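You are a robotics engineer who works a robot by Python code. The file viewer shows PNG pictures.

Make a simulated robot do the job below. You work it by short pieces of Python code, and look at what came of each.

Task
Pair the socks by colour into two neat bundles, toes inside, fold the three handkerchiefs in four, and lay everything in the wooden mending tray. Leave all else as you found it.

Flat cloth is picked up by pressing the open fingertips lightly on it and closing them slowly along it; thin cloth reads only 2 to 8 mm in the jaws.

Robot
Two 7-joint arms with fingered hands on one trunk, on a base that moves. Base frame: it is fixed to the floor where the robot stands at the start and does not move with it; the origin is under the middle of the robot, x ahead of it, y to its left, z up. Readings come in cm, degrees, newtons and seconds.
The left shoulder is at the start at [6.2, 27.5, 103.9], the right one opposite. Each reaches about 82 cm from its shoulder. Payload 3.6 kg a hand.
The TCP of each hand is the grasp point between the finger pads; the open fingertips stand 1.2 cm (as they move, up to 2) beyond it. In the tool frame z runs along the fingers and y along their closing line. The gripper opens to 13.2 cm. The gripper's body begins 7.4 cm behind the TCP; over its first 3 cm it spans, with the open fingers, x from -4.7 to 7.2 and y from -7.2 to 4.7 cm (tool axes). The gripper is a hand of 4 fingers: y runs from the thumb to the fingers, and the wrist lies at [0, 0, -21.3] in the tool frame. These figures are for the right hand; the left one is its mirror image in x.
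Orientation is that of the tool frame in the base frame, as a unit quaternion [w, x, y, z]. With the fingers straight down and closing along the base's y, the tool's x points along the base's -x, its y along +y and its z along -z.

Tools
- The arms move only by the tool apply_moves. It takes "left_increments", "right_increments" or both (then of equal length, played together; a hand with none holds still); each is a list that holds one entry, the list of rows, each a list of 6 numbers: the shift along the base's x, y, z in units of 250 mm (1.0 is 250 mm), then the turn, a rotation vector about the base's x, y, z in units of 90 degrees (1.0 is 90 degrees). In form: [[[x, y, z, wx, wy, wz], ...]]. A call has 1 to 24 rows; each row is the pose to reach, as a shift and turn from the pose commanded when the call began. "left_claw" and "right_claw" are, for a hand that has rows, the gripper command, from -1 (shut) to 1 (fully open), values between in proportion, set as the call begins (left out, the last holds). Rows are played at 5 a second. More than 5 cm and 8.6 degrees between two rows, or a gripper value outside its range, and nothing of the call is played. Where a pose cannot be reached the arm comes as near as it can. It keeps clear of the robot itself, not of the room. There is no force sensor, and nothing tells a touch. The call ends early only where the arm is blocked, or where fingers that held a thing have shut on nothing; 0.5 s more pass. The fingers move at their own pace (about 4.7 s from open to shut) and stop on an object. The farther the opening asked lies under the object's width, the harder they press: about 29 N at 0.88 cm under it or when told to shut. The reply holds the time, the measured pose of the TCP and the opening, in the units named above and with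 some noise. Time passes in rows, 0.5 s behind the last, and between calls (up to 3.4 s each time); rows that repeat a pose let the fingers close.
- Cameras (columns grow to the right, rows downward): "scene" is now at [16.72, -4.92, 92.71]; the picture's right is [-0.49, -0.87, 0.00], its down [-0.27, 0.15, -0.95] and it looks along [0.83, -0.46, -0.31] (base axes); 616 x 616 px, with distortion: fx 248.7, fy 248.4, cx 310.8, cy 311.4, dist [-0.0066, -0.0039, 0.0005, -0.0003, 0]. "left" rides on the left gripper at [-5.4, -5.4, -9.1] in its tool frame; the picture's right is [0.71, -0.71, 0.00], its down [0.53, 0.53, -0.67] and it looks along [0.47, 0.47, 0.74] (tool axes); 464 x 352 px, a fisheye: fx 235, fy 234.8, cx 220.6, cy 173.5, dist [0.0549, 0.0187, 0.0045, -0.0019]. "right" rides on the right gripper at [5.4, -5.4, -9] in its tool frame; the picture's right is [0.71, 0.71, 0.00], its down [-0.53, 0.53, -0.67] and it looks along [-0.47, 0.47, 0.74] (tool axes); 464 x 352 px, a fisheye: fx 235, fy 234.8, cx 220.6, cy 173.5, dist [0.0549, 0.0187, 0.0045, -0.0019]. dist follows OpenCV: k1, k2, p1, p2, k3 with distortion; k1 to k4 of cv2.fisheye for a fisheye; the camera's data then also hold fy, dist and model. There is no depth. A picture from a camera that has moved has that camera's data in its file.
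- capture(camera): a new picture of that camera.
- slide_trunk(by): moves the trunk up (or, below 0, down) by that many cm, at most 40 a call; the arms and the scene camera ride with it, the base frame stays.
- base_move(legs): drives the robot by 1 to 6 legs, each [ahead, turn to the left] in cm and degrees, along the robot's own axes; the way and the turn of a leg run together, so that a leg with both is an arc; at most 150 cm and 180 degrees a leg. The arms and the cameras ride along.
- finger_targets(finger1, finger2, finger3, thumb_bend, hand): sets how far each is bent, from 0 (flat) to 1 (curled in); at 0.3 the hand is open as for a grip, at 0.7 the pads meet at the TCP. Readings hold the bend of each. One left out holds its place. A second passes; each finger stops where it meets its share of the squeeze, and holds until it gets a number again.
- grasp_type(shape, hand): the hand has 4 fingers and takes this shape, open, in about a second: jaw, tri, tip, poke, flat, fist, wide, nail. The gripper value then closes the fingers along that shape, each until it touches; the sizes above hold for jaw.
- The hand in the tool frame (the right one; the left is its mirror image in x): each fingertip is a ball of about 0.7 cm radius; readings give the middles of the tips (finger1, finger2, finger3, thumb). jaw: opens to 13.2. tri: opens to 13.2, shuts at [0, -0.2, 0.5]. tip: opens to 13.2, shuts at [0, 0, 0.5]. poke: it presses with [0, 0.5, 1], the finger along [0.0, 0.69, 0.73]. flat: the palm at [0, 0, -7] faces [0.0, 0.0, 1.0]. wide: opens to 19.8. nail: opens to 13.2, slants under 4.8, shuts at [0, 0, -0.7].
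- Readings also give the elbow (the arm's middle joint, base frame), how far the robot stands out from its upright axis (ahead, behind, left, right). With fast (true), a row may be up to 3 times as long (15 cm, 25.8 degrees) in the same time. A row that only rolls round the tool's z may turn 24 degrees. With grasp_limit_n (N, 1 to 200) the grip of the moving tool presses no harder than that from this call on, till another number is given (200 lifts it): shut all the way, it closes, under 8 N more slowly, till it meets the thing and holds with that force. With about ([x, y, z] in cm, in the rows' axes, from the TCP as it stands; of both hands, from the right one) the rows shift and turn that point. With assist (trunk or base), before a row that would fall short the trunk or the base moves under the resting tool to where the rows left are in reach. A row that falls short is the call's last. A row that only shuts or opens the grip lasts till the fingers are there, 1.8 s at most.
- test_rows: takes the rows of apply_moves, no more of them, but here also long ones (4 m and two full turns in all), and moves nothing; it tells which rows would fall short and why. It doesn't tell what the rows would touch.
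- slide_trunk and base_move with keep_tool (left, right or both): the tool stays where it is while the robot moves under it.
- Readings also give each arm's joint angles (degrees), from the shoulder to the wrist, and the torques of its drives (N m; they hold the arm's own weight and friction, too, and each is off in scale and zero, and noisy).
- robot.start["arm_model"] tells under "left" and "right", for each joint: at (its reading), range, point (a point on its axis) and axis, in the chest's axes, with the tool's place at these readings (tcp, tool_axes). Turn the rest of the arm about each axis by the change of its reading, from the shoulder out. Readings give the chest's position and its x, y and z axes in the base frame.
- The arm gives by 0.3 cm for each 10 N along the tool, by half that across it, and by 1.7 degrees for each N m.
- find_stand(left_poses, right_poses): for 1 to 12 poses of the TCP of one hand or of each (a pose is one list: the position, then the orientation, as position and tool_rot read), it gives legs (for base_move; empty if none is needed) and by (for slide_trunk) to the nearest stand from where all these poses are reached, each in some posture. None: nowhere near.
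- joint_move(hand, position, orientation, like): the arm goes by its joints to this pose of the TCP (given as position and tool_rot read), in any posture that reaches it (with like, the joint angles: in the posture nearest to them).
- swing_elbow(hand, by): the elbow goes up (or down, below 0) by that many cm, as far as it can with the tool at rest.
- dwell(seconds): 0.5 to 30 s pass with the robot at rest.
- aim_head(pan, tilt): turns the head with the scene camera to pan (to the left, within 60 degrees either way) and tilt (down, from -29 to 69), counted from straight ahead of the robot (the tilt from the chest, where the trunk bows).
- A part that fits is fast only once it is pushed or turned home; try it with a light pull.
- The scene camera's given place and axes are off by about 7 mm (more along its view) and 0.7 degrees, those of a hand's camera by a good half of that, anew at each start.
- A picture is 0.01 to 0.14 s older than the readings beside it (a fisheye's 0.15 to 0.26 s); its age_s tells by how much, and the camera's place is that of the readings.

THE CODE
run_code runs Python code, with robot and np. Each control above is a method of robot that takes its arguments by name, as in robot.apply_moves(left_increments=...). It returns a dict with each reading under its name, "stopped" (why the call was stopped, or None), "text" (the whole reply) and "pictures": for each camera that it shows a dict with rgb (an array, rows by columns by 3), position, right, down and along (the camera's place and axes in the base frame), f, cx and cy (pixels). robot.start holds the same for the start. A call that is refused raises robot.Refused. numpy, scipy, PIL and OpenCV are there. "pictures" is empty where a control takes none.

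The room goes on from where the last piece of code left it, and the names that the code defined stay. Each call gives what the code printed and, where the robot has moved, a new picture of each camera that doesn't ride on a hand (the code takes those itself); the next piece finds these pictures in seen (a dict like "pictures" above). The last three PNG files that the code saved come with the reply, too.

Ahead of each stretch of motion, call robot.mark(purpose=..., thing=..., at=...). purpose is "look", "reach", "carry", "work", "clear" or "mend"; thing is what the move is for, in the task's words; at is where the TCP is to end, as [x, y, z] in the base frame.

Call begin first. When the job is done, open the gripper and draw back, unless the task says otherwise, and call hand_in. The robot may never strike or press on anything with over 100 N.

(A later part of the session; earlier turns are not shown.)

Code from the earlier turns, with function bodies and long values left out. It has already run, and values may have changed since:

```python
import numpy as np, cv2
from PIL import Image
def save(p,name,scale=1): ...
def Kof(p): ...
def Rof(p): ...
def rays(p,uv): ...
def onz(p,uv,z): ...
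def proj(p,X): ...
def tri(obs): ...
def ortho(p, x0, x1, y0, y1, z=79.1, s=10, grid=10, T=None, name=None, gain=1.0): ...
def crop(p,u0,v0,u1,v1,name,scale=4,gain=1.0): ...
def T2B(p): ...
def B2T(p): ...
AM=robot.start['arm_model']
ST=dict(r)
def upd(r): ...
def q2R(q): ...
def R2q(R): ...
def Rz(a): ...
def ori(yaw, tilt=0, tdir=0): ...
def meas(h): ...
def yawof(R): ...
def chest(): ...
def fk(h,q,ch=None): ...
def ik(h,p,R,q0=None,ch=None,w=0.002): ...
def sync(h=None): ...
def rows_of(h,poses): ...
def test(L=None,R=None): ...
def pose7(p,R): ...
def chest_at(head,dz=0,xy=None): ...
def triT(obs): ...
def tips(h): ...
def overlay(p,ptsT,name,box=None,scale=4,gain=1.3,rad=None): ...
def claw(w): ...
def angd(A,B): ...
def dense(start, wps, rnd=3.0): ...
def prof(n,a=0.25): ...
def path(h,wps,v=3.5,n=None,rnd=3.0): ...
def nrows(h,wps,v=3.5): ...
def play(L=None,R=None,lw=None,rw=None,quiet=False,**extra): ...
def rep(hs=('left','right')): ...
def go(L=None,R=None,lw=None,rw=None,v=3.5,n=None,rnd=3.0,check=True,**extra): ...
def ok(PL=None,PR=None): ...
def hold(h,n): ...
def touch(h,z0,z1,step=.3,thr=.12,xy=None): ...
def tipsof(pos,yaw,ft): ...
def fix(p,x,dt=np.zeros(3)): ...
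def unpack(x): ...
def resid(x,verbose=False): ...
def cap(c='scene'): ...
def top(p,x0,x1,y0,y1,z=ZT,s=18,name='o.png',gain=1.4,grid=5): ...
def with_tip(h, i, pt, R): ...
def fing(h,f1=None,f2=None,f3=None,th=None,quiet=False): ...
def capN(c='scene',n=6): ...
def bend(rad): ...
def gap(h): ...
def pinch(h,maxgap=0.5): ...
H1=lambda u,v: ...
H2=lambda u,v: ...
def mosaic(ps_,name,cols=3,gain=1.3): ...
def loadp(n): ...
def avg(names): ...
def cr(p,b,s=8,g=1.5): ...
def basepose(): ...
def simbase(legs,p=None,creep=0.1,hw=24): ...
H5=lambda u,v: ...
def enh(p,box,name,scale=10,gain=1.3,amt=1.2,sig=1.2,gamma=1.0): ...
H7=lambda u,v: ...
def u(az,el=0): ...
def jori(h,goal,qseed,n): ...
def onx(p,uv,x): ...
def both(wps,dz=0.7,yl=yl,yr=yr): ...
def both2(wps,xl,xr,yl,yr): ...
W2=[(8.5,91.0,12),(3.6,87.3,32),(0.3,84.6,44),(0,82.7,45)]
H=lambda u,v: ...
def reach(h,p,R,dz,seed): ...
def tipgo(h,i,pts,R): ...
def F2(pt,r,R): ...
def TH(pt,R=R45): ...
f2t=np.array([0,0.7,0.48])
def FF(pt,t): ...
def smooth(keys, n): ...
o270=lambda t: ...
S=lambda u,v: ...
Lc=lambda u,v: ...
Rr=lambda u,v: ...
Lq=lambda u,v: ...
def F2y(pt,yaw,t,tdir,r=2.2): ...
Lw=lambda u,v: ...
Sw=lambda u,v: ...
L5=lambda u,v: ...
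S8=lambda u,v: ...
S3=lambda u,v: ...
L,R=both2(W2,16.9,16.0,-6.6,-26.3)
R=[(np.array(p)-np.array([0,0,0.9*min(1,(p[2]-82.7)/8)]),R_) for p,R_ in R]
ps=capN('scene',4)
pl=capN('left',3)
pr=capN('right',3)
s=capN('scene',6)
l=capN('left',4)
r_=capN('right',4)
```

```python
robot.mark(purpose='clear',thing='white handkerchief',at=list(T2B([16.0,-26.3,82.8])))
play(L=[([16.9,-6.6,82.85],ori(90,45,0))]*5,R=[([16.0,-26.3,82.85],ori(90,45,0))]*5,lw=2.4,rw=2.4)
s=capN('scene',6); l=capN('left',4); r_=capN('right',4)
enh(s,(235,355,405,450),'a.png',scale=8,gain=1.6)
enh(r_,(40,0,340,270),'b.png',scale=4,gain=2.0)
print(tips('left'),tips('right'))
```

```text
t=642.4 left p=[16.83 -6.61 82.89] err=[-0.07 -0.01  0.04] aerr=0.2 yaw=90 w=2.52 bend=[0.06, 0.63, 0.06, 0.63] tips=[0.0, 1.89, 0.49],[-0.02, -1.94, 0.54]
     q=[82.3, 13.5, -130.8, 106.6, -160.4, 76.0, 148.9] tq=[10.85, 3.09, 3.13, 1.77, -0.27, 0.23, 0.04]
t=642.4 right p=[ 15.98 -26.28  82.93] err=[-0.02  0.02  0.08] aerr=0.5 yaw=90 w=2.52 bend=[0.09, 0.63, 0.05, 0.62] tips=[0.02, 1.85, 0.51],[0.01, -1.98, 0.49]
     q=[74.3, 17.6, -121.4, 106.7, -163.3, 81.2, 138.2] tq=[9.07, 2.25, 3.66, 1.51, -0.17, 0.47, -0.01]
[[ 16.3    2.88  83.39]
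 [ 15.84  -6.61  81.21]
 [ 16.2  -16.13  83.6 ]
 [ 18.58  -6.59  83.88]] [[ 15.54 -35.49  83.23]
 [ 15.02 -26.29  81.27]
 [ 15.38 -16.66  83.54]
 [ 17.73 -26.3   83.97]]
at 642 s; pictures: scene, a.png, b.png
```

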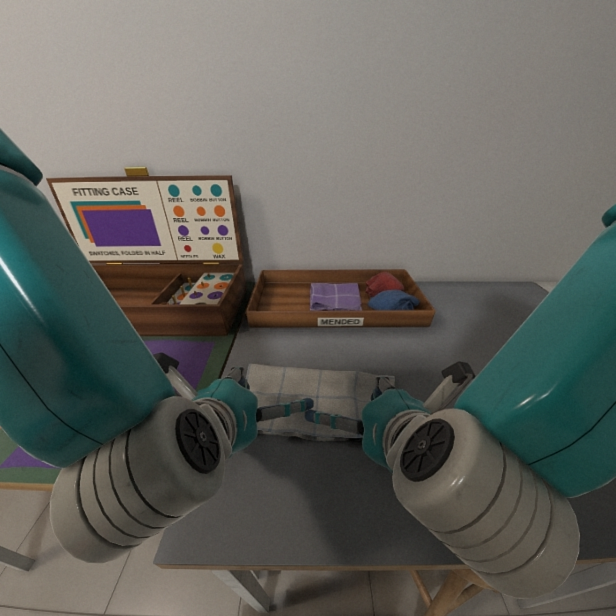

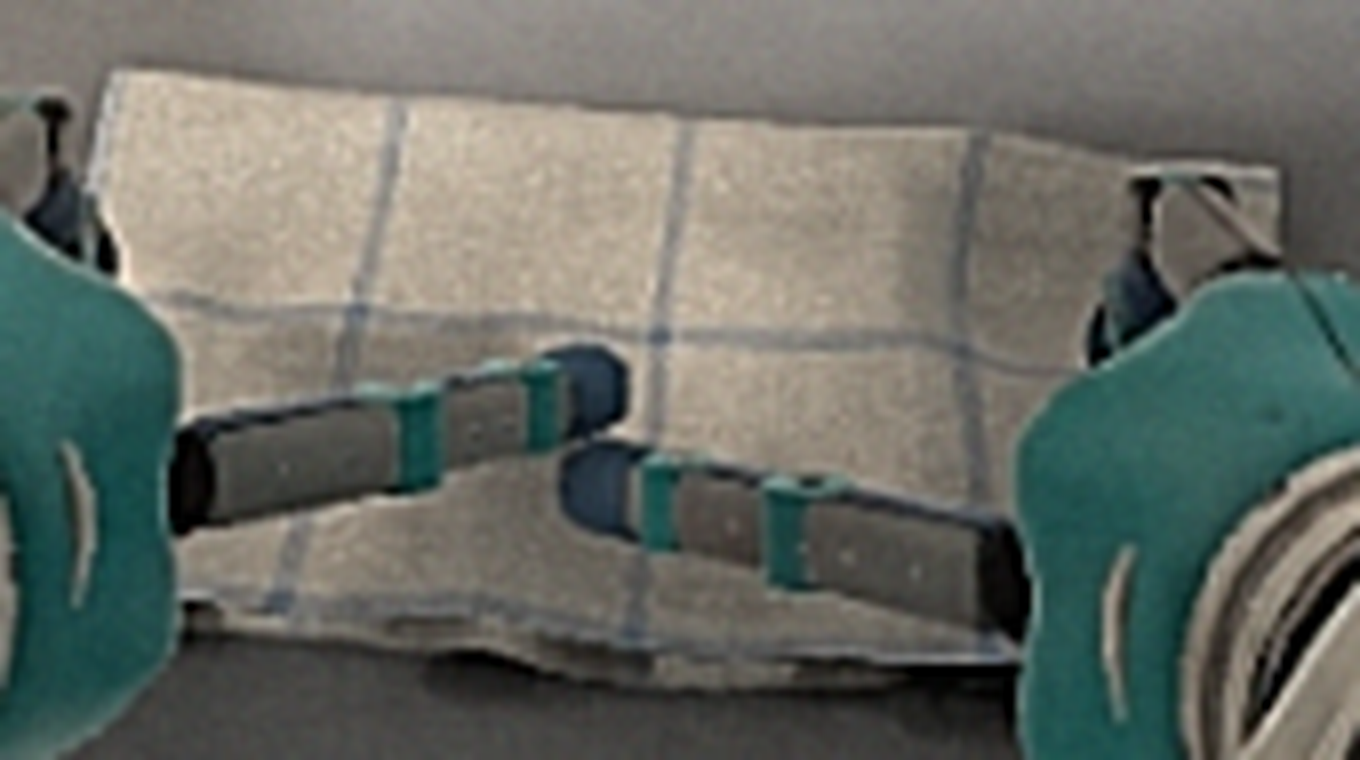

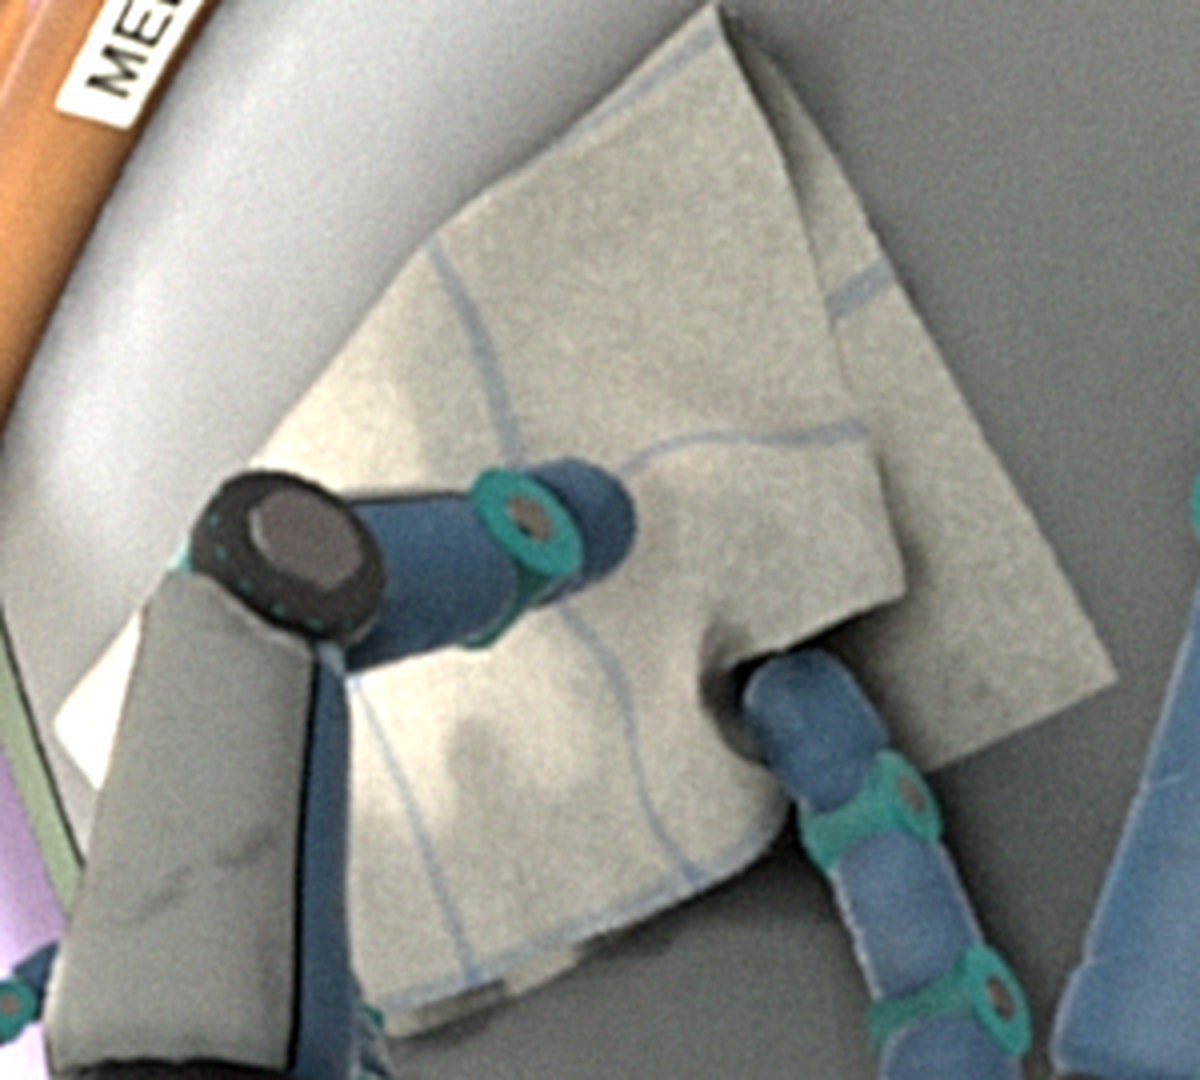

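```python
robot.mark(purpose='clear',thing='white handkerchief',at=list(T2B([11,-33,90])))
Rr=ori(90,45,0)
go(L=[([14.5,-6.0,83.0],Rr),([12.0,-4.5,85],Rr),([11,-3,90],Rr)],R=[([13.8,-28.3,82.8],Rr),([12.3,-29.8,83.3],Rr),([11.3,-31.5,85.5],Rr),([11,-33,90],Rr)],v=1.6,rnd=1.0)
s=capN('scene',6); l=capN('left',4); r_=capN('right',4)
top(s,-2,36,-36,4,s=24,name='c.png',gain=1.4,z=80.4)
Image.fromarray(np.clip(np.hstack([l['rgb'],r_['rgb']])*1.6,0,255).astype(np.uint8)).resize((1856,704),Image.LANCZOS).save('b.png')
```

```text
t=644.8 left p=[10.95 -2.95 90.06] err=[-0.05  0.05  0.06] aerr=0.3 yaw=90 w=2.48 bend=[0.06, 0.63, 0.06, 0.63] tips=[0.0, 1.89, 0.49],[-0.02, -1.94, 0.54]
     q=[85.6, 22.0, -128.5, 130.0, -162.0, 91.0, 150.3] tq=[9.96, 3.28, 2.85, 2.57, -0.36, 0.25, 0.06]
t=644.8 right p=[ 11.02 -33.03  90.18] err=[ 0.02 -0.03  0.18] aerr=0.3 yaw=90 w=2.52 bend=[0.1, 0.63, 0.05, 0.62] tips=[0.02, 1.85, 0.51],[0.01, -1.98, 0.49]
     q=[87.0, 23.6, -131.6, 131.7, -163.5, 89.9, 152.8] tq=[8.38, 2.66, 2.53, 1.58, -0.12, 0.51, 0.05]
at 645 s; pictures: scene, c.png, b.png
```

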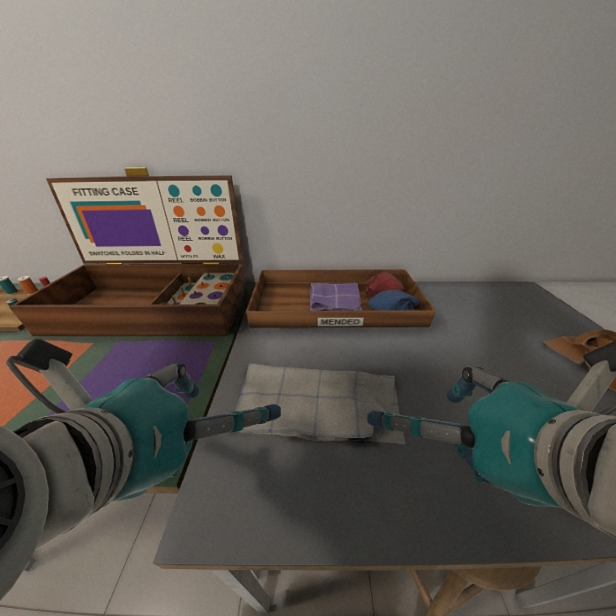

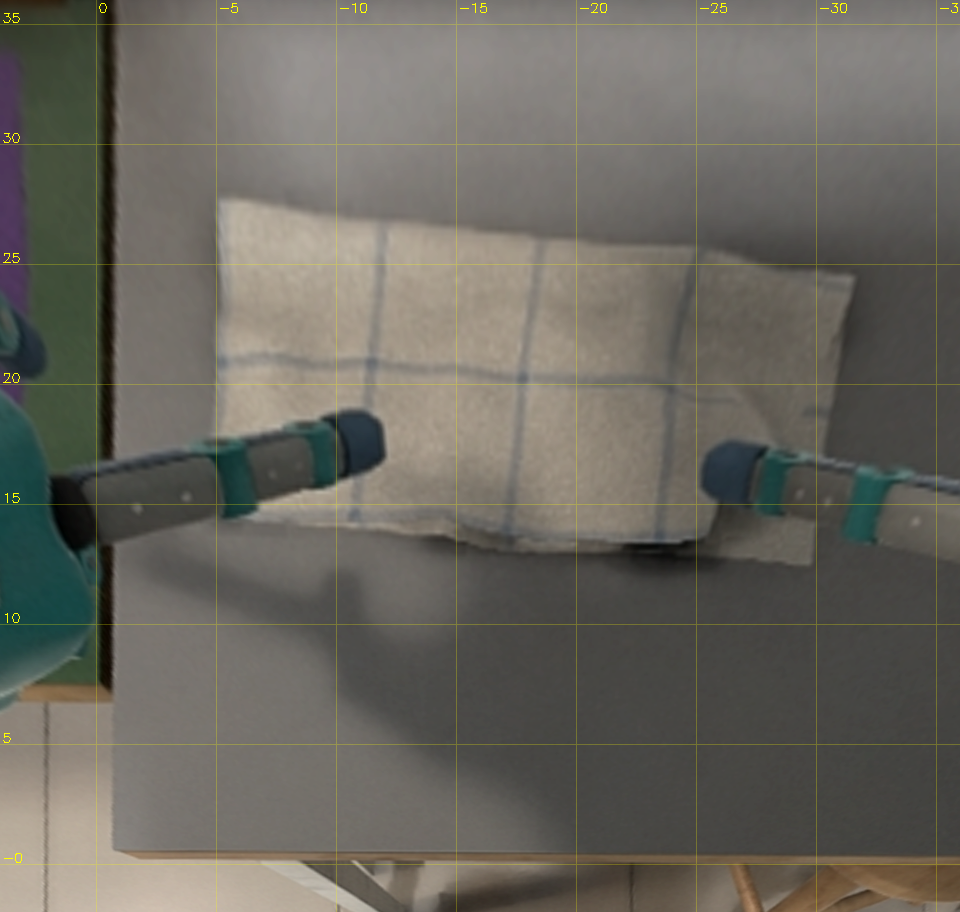

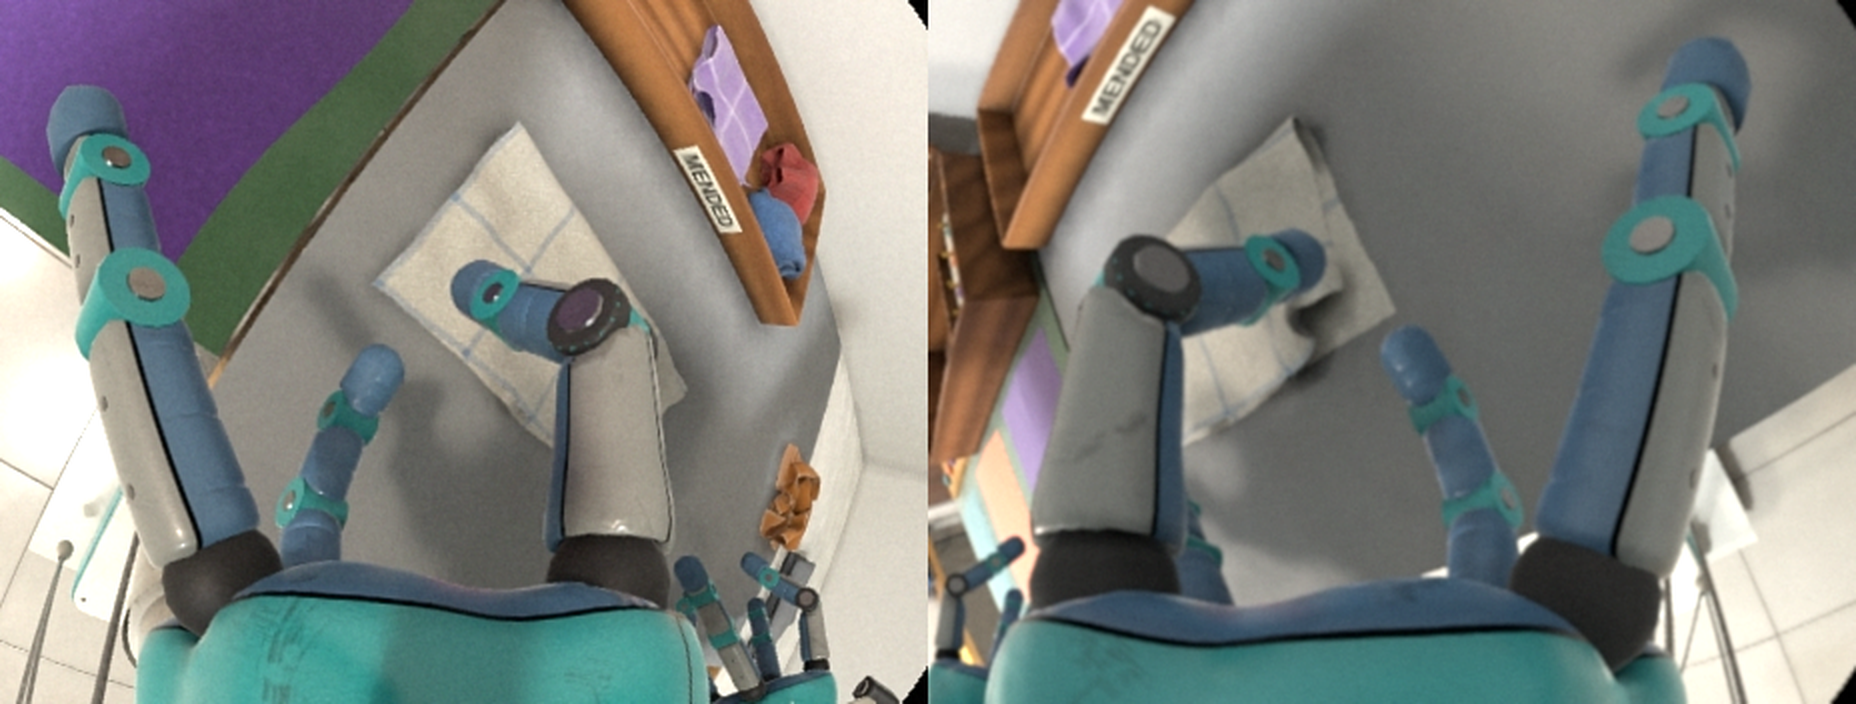

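```python
r_=capN('right',10); s=capN('scene',10)
enh(r_,(130,90,260,220),'b.png',scale=8,gain=2.6)
enh(s,(335,385,420,455),'a.png',scale=12,gain=2.4)
```

```text
at 645 s; pictures: b.png, a.png
```

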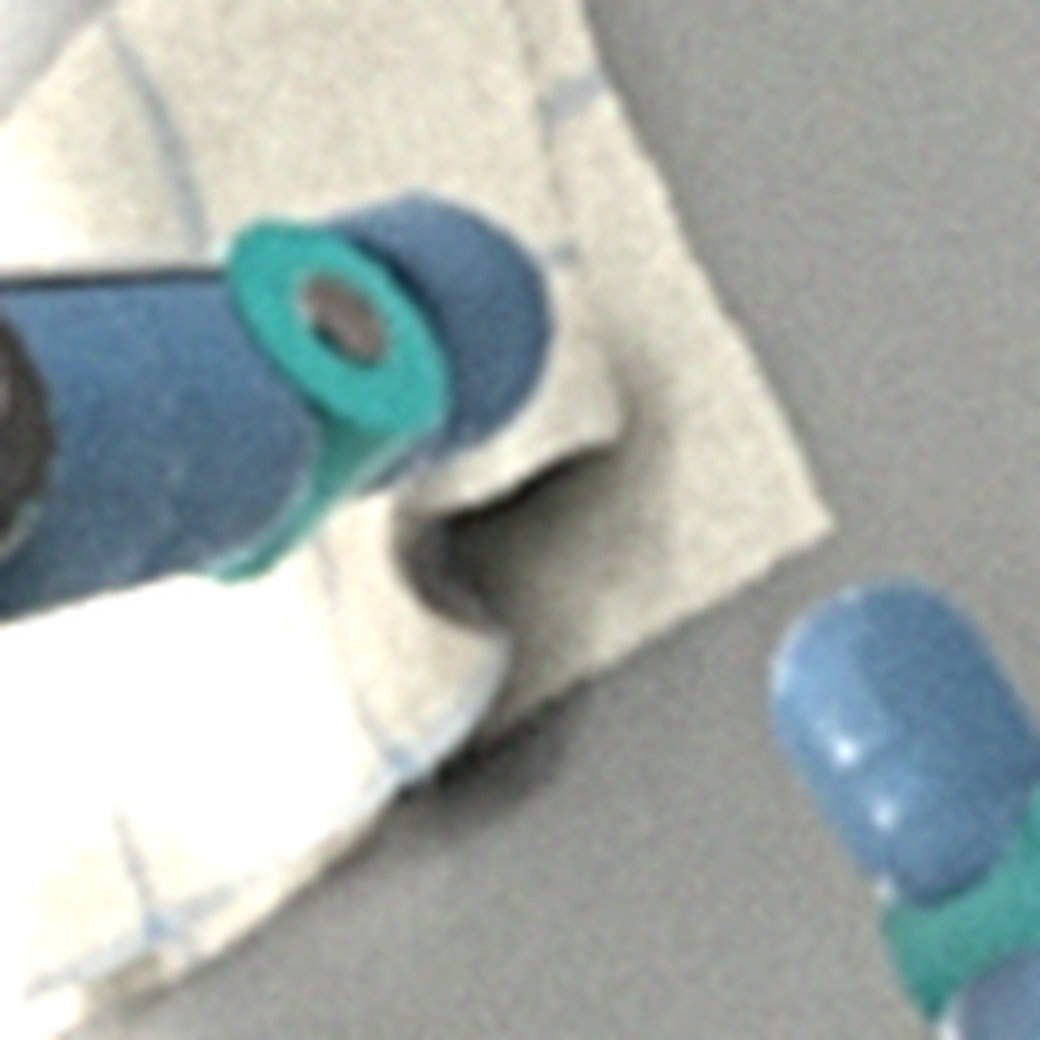

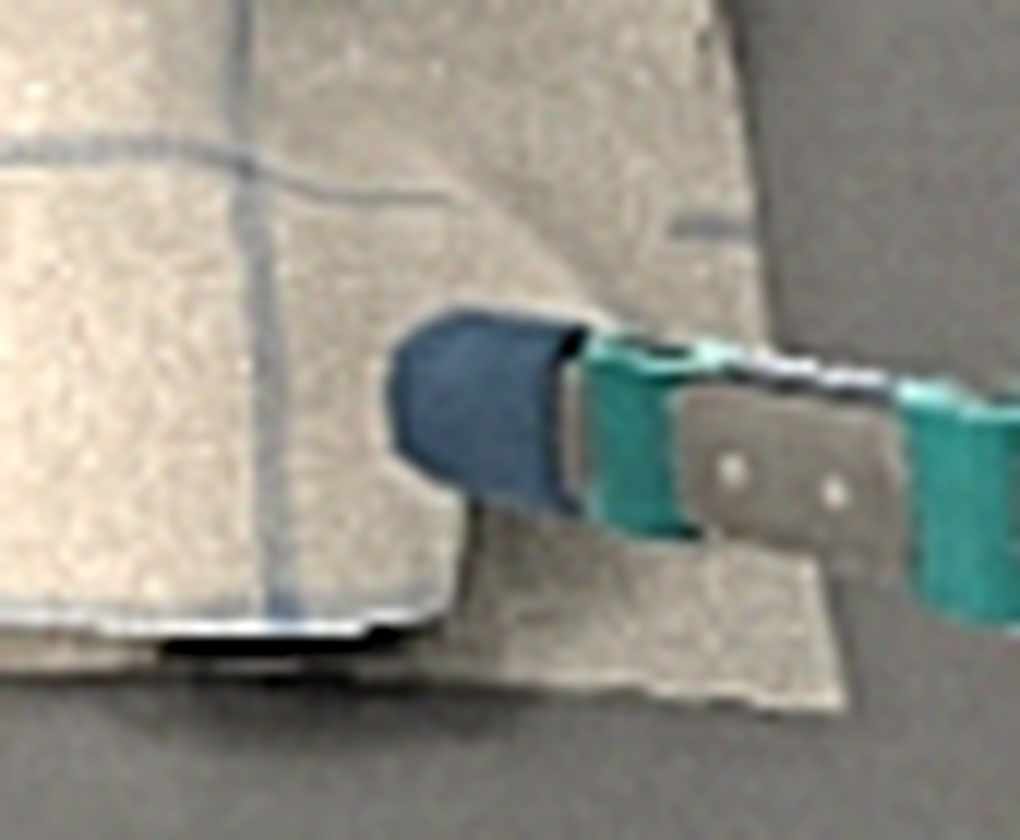

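```python
print(f2t)
def sh(t): return [l for l in t.split('\n')][:6]
for y in (-6,-8,-10):
    P=[([18,-14,90],ori(40,15,0)),([19.8,-16.5,81],ori(-5,0,0)),([16,-13,81],ori(45,0,0)),([9.5,y,81],ori(90,0,0)),([4,y,88],ori(90,15,0)),FF([-6,y,84],35)]+[FF([x,y,z],44) for x,z in [(-5,75),(-4.2,73.5),(2.3,73.3),(2.2,74.7),(-0.8,76.1),(-3.1,79.4),(-0.8,80)]]+[([5,y,95],ori(90,45,0)),([15,y,108],ori(90,60,0))]
    print(y,test(L=P))
```

```text
[0.   0.7  0.48]
-6 left hand would fall short: row 6, 14, 15 (row 6: the arm would meet the robot's body; short by 5.1 cm and 10.0 degrees; another posture of the arm reaches the last pose; with assist the robot looks for a place from which the rows are in reach)
left fingertips at the last pose, as now bent (base frame): [[59.9, 7.2, 108.4], [57.6, -2.0, 106.2], [55.0, -11.3, 108.6], [59.5, -2.5, 109.5]]
-8 left hand would fall short: row 6, 14, 15 (row 6: the arm would meet the robot's body; short by 5.1 cm and 10.0 degrees; another posture of the arm reaches the last pose; with assist the robot looks for a place from which the rows are in reach)
left fingertips at the last pose, as now bent (base frame): [[59.4, 5.3, 108.4], [57.1, -4.0, 106.2], [54.5, -13.2, 108.6], [59.0, -4.4, 109.5]]
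-10 left hand would fall short: row 6, 7, 8, 14, 15 (row 6: the arm would meet the robot's body; short by 5.1 cm and 10.0 degrees; another posture of the arm reaches the last pose; with assist the robot looks for a place from which the rows are in reach)
left fingertips at the last pose, as now bent (base frame): [[58.9, 3.3, 108.4], [56.6, -5.9, 106.2], [54.0, -15.1, 108.6], [58.5, -6.4, 109.5]]
at 645 s; pictures: scene
```

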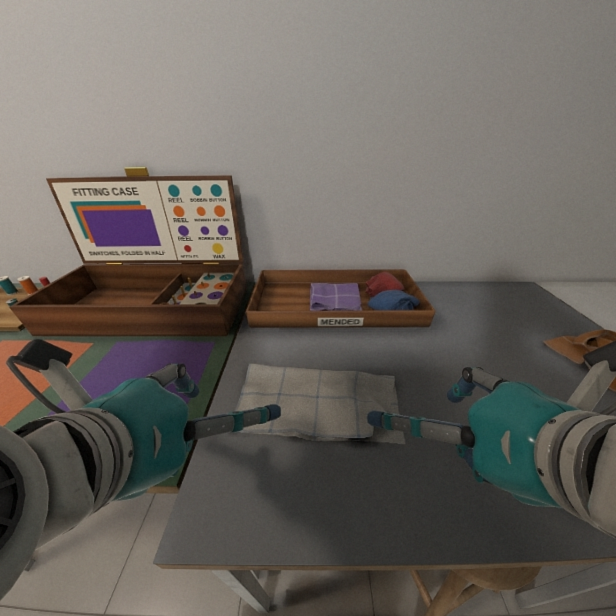

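```python
import re
def short(L=None,R=None):
    t=test(L=L,R=R); m=[l for l in t.split('\n') if 'fall short' in l]
    return m[0][:170] if m else 'ok'
y=-8
pre=[([18,-14,90],ori(40,15,0)),([19.8,-16.5,81],ori(-5,0,0)),([16,-13,81],ori(45,0,0)),([9.5,y,81],ori(90,0,0)),([8,y,85],ori(90,5,0))]
for x,z,t in [(-6,84,15),(-6,84,25),(-6.5,80,25),(-6.5,80,32),(-6,77,35),(-6,77,40),(-3,85,25),(-3,85,30)]:
    print(x,z,t,short(L=pre+[FF([x,y,z],t)]))
sc=pre+[FF([-5,y,84],15),FF([-6,y,78],30)]+[FF([x,y,z],44) for x,z in [(-5,75),(-4.2,73.5),(2.3,73.3),(2.2,74.7),(-0.8,76.1),(-3.1,79.4),(-0.8,80)]]
print(short(L=sc))
for x,z,t in [(5,90,45),(8,95,45),(12,100,45),(18,106,45),(18,106,60),(25,108,60),(25,108,80),(5,95,30),(10,105,30)]:
    print(x,z,t,short(L=sc+[([x,y,z],ori(90,t,0))]))
```

```text
-6 84 15 left hand would fall short: row 6 (row 6: the arm would meet the robot's body; short by 0.4 cm and 0.0 degrees; another posture of the arm reaches the last pose; with ass
-6 84 25 left hand would fall short: row 6 (row 6: the arm would meet the robot's body; short by 1.0 cm and 1.0 degrees; another posture of the arm reaches the last pose; with ass
-6.5 80 25 ok
-6.5 80 32 ok
-6 77 35 ok
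-6 77 40 ok
-3 85 25 left hand would fall short: row 6 (row 6: the arm would meet the robot's body; short by 0.6 cm and 1.0 degrees; the last pose is in reach with the trunk moved by 5.0 cm; 
-3 85 30 ok
ok
5 90 45 ok
8 95 45 ok
12 100 45 ok
18 106 45 ok
18 106 60 ok
25 108 60 ok
25 108 80 ok
5 95 30 left hand would fall short: row 15 (row 15: the arm would meet the robot's body; short by 7.3 cm and 7.0 degrees; another posture of the arm reaches the last pose; with a
10 105 30 left hand would fall short: row 15 (row 15: the arm would meet the robot's body; short by 17.9 cm and 9.0 degrees; another posture of the arm reaches the last pose; with
at 645 s; pictures: scene
```

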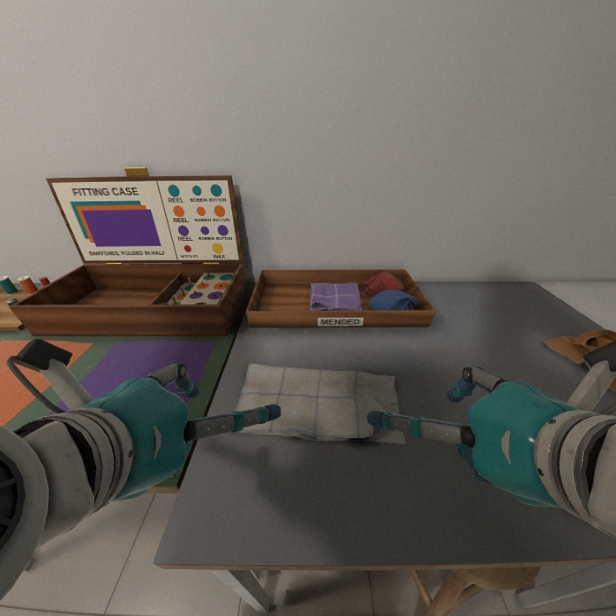

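```python
robot.mark(purpose='reach',thing='white handkerchief',at=list(T2B([19.8,-16.8,83.2])))
PR=path('right',[([15,-48,96],ori(90,30,0)),([27,-70,98],ori(90,5,0))],n=24)
PL=path('left',[([15,-8,90.5],ori(55,22,0)),([19.8,-16.8,87],ori(0,0,0)),([19.8,-16.8,83.2],ori(-4,0,0))],n=24)
if ok(PL,PR): play(PL,PR,lw=7.2,rw=3.0)
print(tips('left'))
s=capN('scene',4); l=capN('left',4); r_=capN('right',4)
Image.fromarray(np.clip(np.hstack([l['rgb'],r_['rgb']])*1.5,0,255).astype(np.uint8)).resize((1856,704),Image.LANCZOS).save('b.png')
top(s,-2,36,-36,4,s=24,name='c.png',gain=1.6,z=80.4)
```

```text
NOT PLAYED: ['right hand would fall short: row 5, 6, 7 (row 5: joint 3, 5 at its end (1 is at the shoulder); short by 1.0 cm and 1.0 degrees; another posture of the arm reaches the last pose; with assist the robot looks for a place from which the rows are in reach)']
[[ 10.4    6.55  90.53]
 [  9.96  -2.96  88.38]
 [ 10.34 -12.46  90.8 ]
 [ 12.7   -2.92  91.05]]
at 645 s; pictures: scene, b.png, c.png
```

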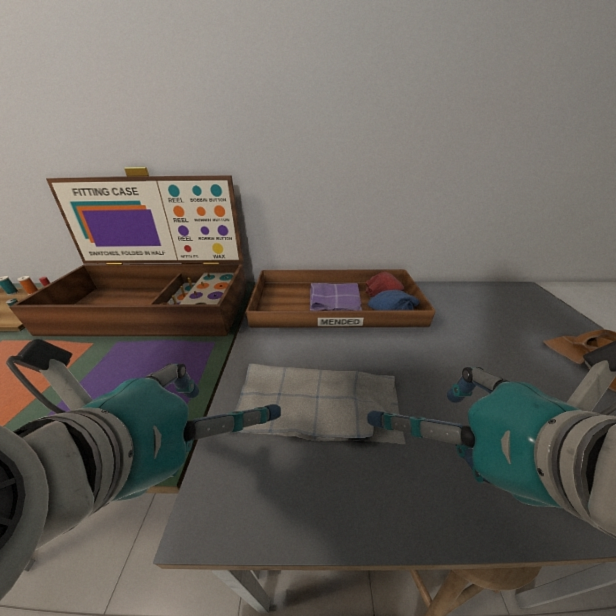

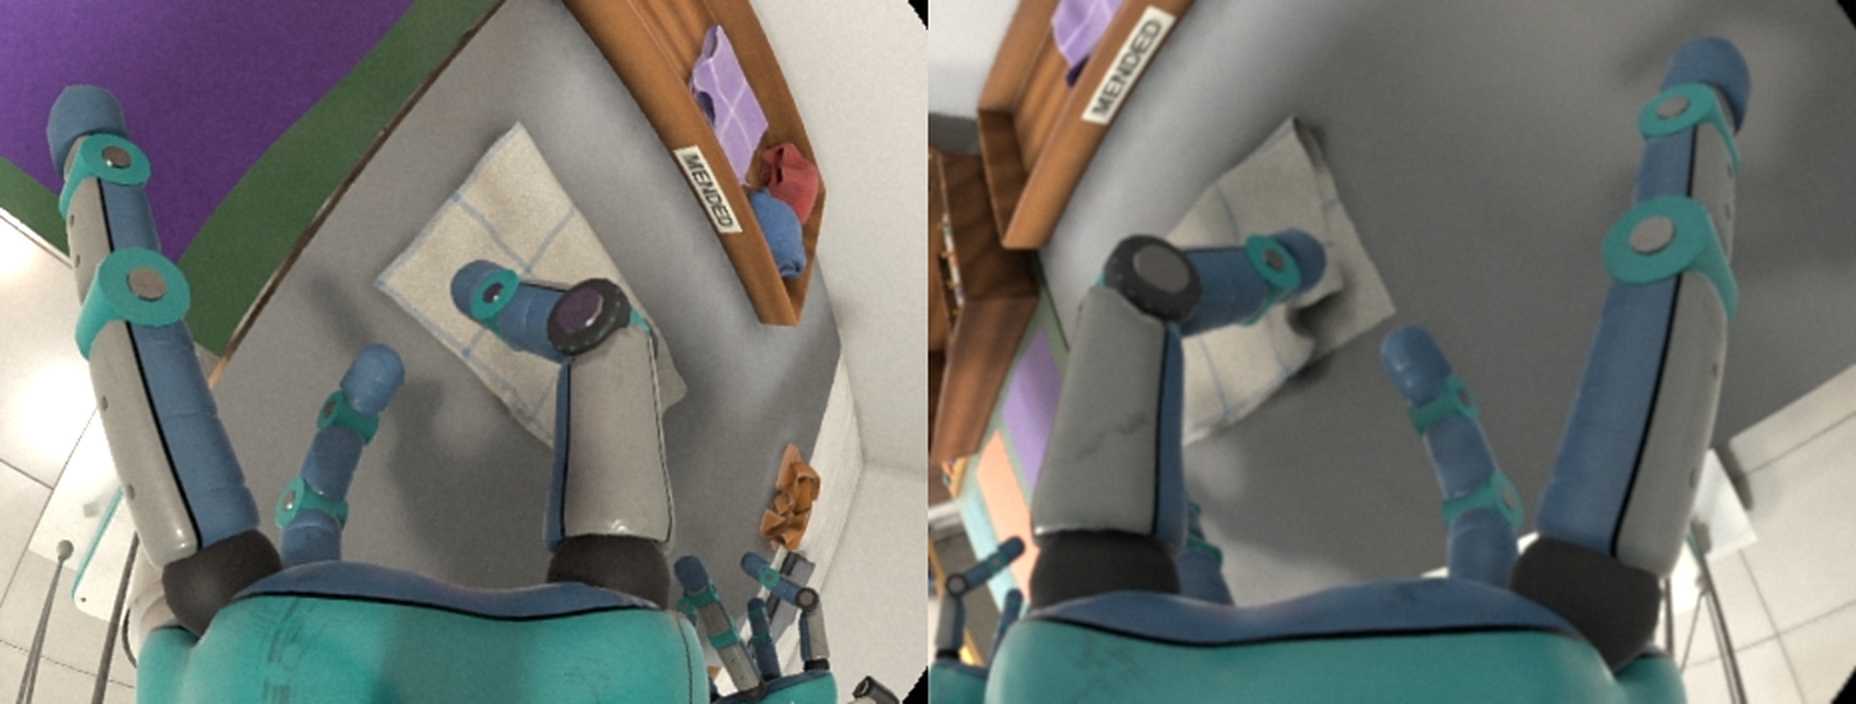

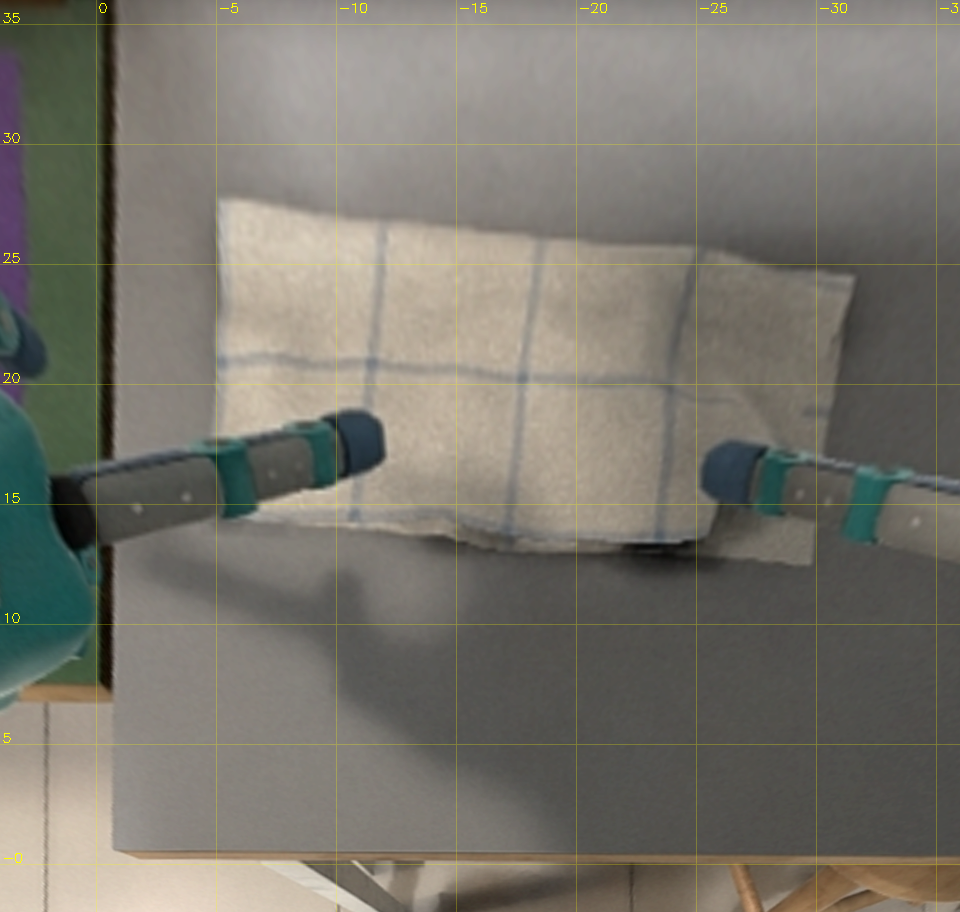

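```python
PR=path('right',[([19,-45,92],ori(90,30,0)),([27,-70,96],ori(90,5,0))],n=20)
PL=path('left',[([15,-8,90.5],ori(55,22,0)),([19.8,-16.8,87],ori(0,0,0)),([19.8,-16.8,83.2],ori(-4,0,0))],n=22)
if ok(PL,PR): 
    play(PL,PR,lw=7.2,rw=3.0)
    print(tips('left'))
    s=capN('scene',4); l=capN('left',4); r_=capN('right',4)
    Image.fromarray(np.clip(np.hstack([l['rgb'],r_['rgb']])*1.5,0,255).astype(np.uint8)).resize((1856,704),Image.LANCZOS).save('b.png')
    top(s,-2,36,-36,4,s=24,name='c.png',gain=1.6,z=80.4)
```

```text
NOT PLAYED: ['right hand would fall short: row 5 (row 5: joint 3, 5 at its end (1 is at the shoulder); short by 1.3 cm and 1.0 degrees; another posture of the arm reaches the last pose; with assist the robot looks for a place from which the rows are in reach)']
at 645 s; pictures: scene
```

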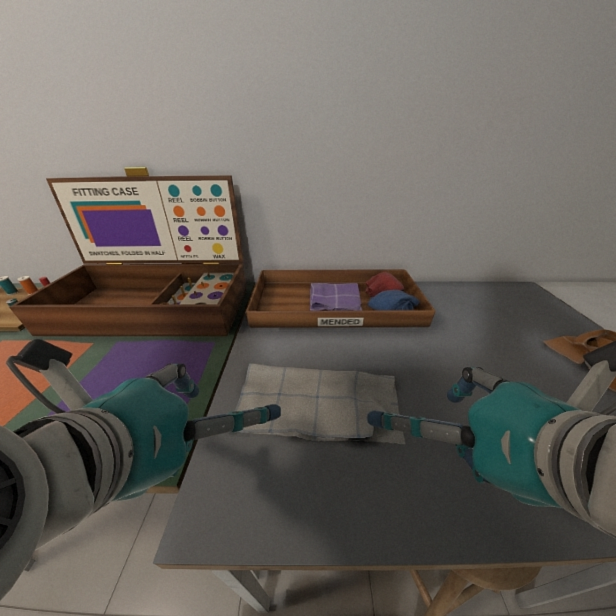

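```python
print(AM['right']['range'],AM['left']['range'])
for w in [[([19,-40,89],ori(90,25,0)),([27,-70,96],ori(90,5,0))],
          [([20,-38,90],ori(90,35,0)),([27,-70,96],ori(90,5,0))],
          [([19,-45,92],ori(90,40,0)),([27,-70,96],ori(90,5,0))],
          [([19,-45,92],ori(90,40,-20)),([27,-70,96],ori(90,15,-60))],
          [([19,-45,92],ori(90,15,0)),([27,-70,96],ori(90,5,0))],
          [([22,-45,90],ori(90,15,0)),([27,-70,96],ori(90,5,0))]]:
    print(short(R=path('right',w,n=20)))
```

```text
[[-66.0, 170.0], [-23.0, 147.0], [-147.0, 147.0], [2.0, 144.0], [-164.0, 164.0], [-115.0, 115.0], [-172.0, 172.0]] [[-66.0, 170.0], [-23.0, 147.0], [-147.0, 147.0], [2.0, 144.0], [-164.0, 164.0], [-115.0, 115.0], [-172.0, 172.0]]
ok
ok
right hand would fall short: row 4, 5, 6, 7, 8, 9, 10 (row 4: joint 3, 5 at its end (1 is at the shoulder); short by 1.1 cm and 0.0 degrees; another posture of the arm re
ok
ok
ok
at 645 s; pictures: scene
```

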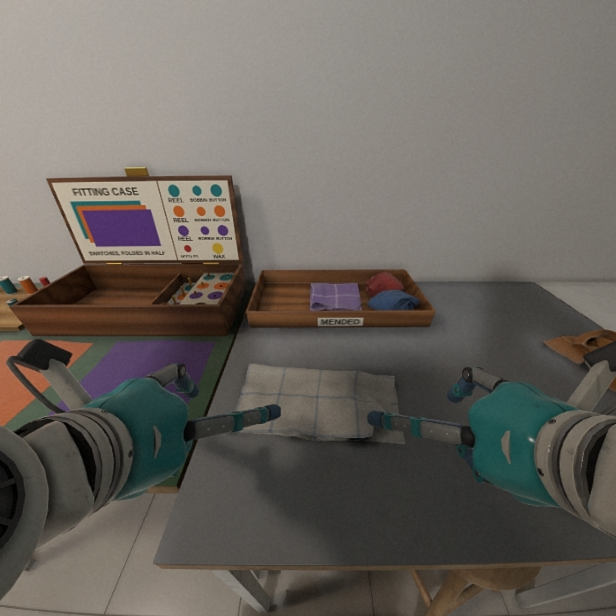

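```python
PR=path('right',[([19,-45,92],ori(90,15,0)),([27,-70,96],ori(90,5,0))],n=20)
PL=path('left',[([15,-8,90.5],ori(55,22,0)),([19.8,-16.8,87],ori(0,0,0)),([19.8,-16.8,83.2],ori(-4,0,0))],n=22)
if ok(PL,PR): 
    play(PL,PR,lw=7.2,rw=3.0)
    print(tips('left'))
    s=capN('scene',4); l=capN('left',4); r_=capN('right',4)
    Image.fromarray(np.clip(np.hstack([l['rgb'],r_['rgb']])*1.5,0,255).astype(np.uint8)).resize((1856,704),Image.LANCZOS).save('b.png')
    top(s,-2,36,-36,4,s=24,name='c.png',gain=1.6,z=80.4)
```

```text
t=649.7 left p=[ 19.79 -16.82  83.26] err=[-0.01 -0.02  0.06] aerr=0.3 yaw=-4 w=7.12 bend=[0.06, 0.48, 0.06, 0.48] tips=[-0.01, 4.29, 0.47],[0.03, -4.19, 0.47]
     q=[88.1, 6.5, -117.4, 67.1, -75.4, 47.6, -21.0] tq=[13.02, 3.99, 4.09, -0.67, 0.0, -0.05, 0.01]
t=649.7 right p=[ 27.04 -69.93  96.1 ] err=[0.04 0.07 0.1 ] aerr=0.5 yaw=90 w=3.0 bend=[0.1, 0.61, 0.05, 0.61] tips=[-0.05, 2.22, 0.5],[-0.03, -2.13, 0.44]
     q=[82.9, 73.6, -113.9, 71.7, -64.7, 52.2, 5.1] tq=[10.37, 4.84, 4.03, -1.67, 0.03, -0.01, 0.0]
[[ 29.25 -17.49  84.  ]
 [ 20.11 -12.54  82.77]
 [ 10.29 -16.17  84.19]
 [ 19.45 -20.99  82.81]]
at 650 s; pictures: scene, b.png, c.png
```

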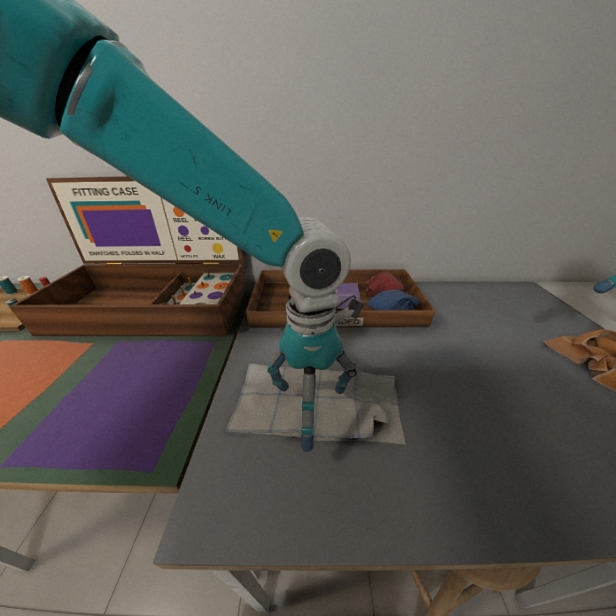

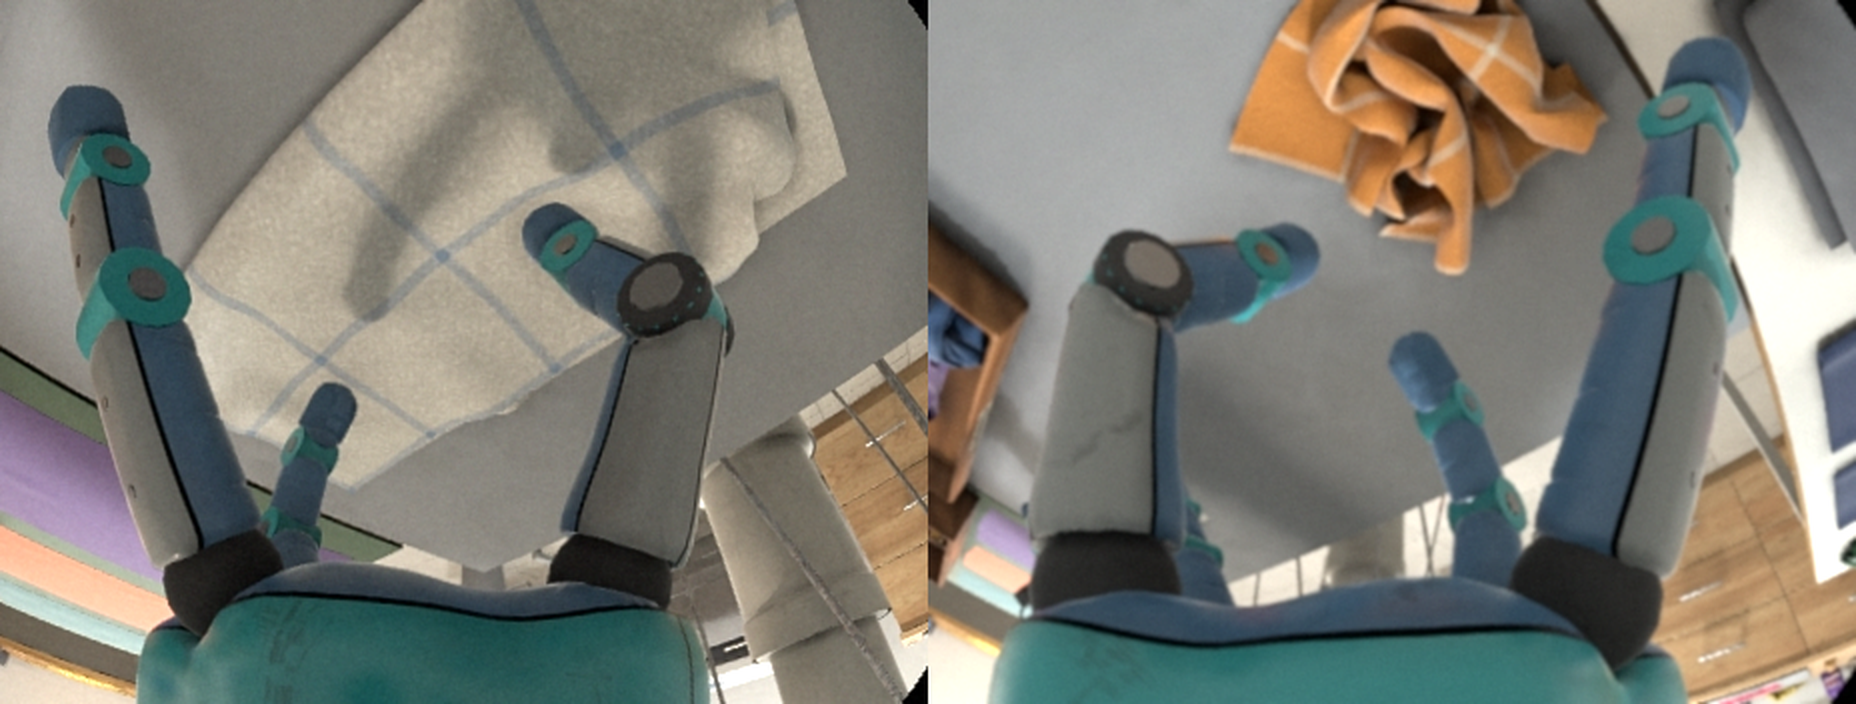

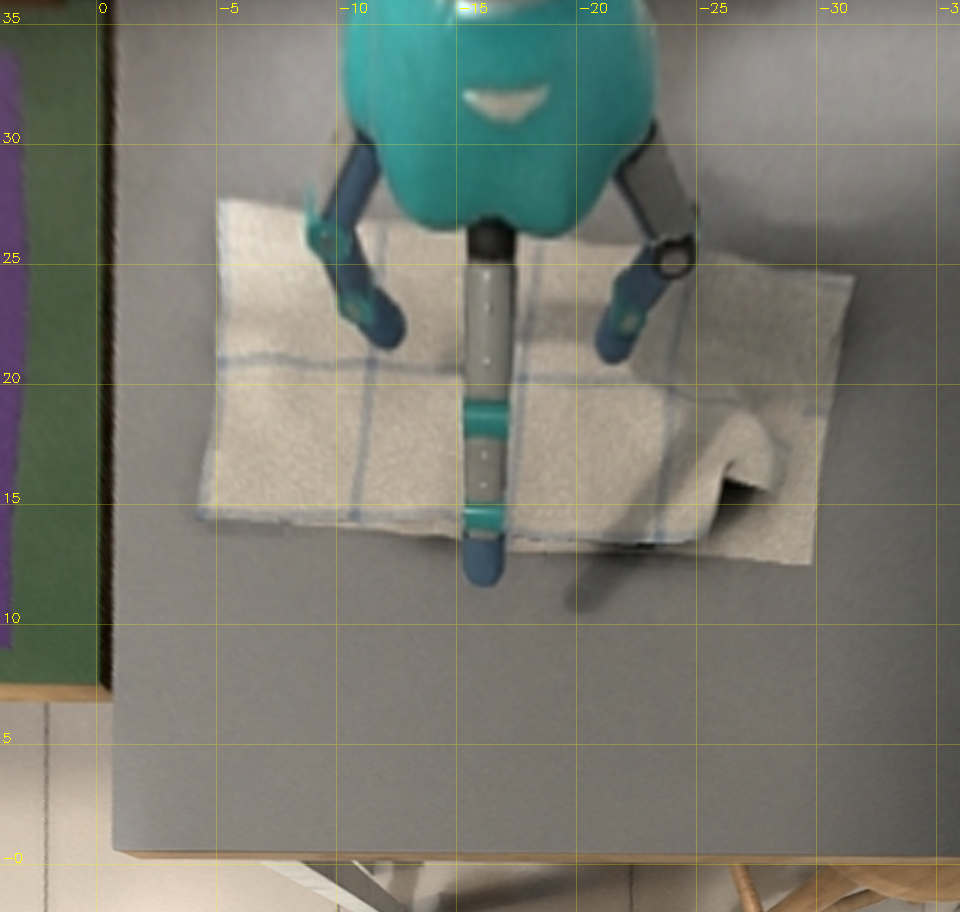

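```python
orA=r_
robot.mark(purpose='work',thing='white handkerchief',at=list(T2B([10.3,-8.5,81.0])))
play(L=[([19.8,-16.8,z],ori(-4,0,0)) for z in (82.3,81.6,81.2,81.0)])
print(tips('left'))
K=smooth([[0,19.8,-16.8,-4],[1,18.5,-15.3,29],[2,16,-13,56],[3,13,-10.4,76],[3.8,10.3,-8.5,88]],22)
PL=[([x,y,81.0],ori(a,0,0)) for x,y,a in K]
if ok(PL): play(PL)
print(tips('left'))
s=capN('scene',4); l=capN('left',4)
enh(l,(0,0,464,352),'b.png',scale=3,gain=1.5)
top(s,-8,30,-26,6,s=28,name='c.png',gain=1.6,z=80.4)
```

```text
t=650.9 left p=[ 19.78 -16.78  81.15] err=[-0.02  0.02  0.15] aerr=0.2 yaw=-4 w=7.12 bend=[0.06, 0.49, 0.06, 0.48] tips=[0.01, 4.23, 0.48],[0.03, -4.19, 0.47]
     q=[85.1, 4.6, -118.1, 63.1, -75.9, 47.1, -22.4] tq=[12.0, 3.2, 3.36, -0.2, -0.03, -0.26, -0.05]
[[ 29.24 -17.45  81.9 ]
 [ 20.07 -12.56  80.66]
 [ 10.28 -16.13  82.07]
 [ 19.44 -20.95  80.69]]
t=655.6 left p=[10.27 -8.52 81.24] err=[-0.03 -0.02  0.24] aerr=0.6 yaw=89 w=7.12 bend=[0.06, 0.48, 0.06, 0.48] tips=[0.01, 4.23, 0.48],[0.03, -4.19, 0.47]
     q=[92.2, 15.1, -128.9, 98.1, -99.3, 34.3, 103.3] tq=[9.35, 3.41, 2.45, 1.1, -0.05, -0.06, 0.0]
[[ 10.51   0.97  81.99]
 [  6.04  -8.42  80.79]
 [ 10.08 -18.04  82.16]
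 [ 14.45  -8.66  80.74]]
at 656 s; pictures: scene, b.png, c.png
```

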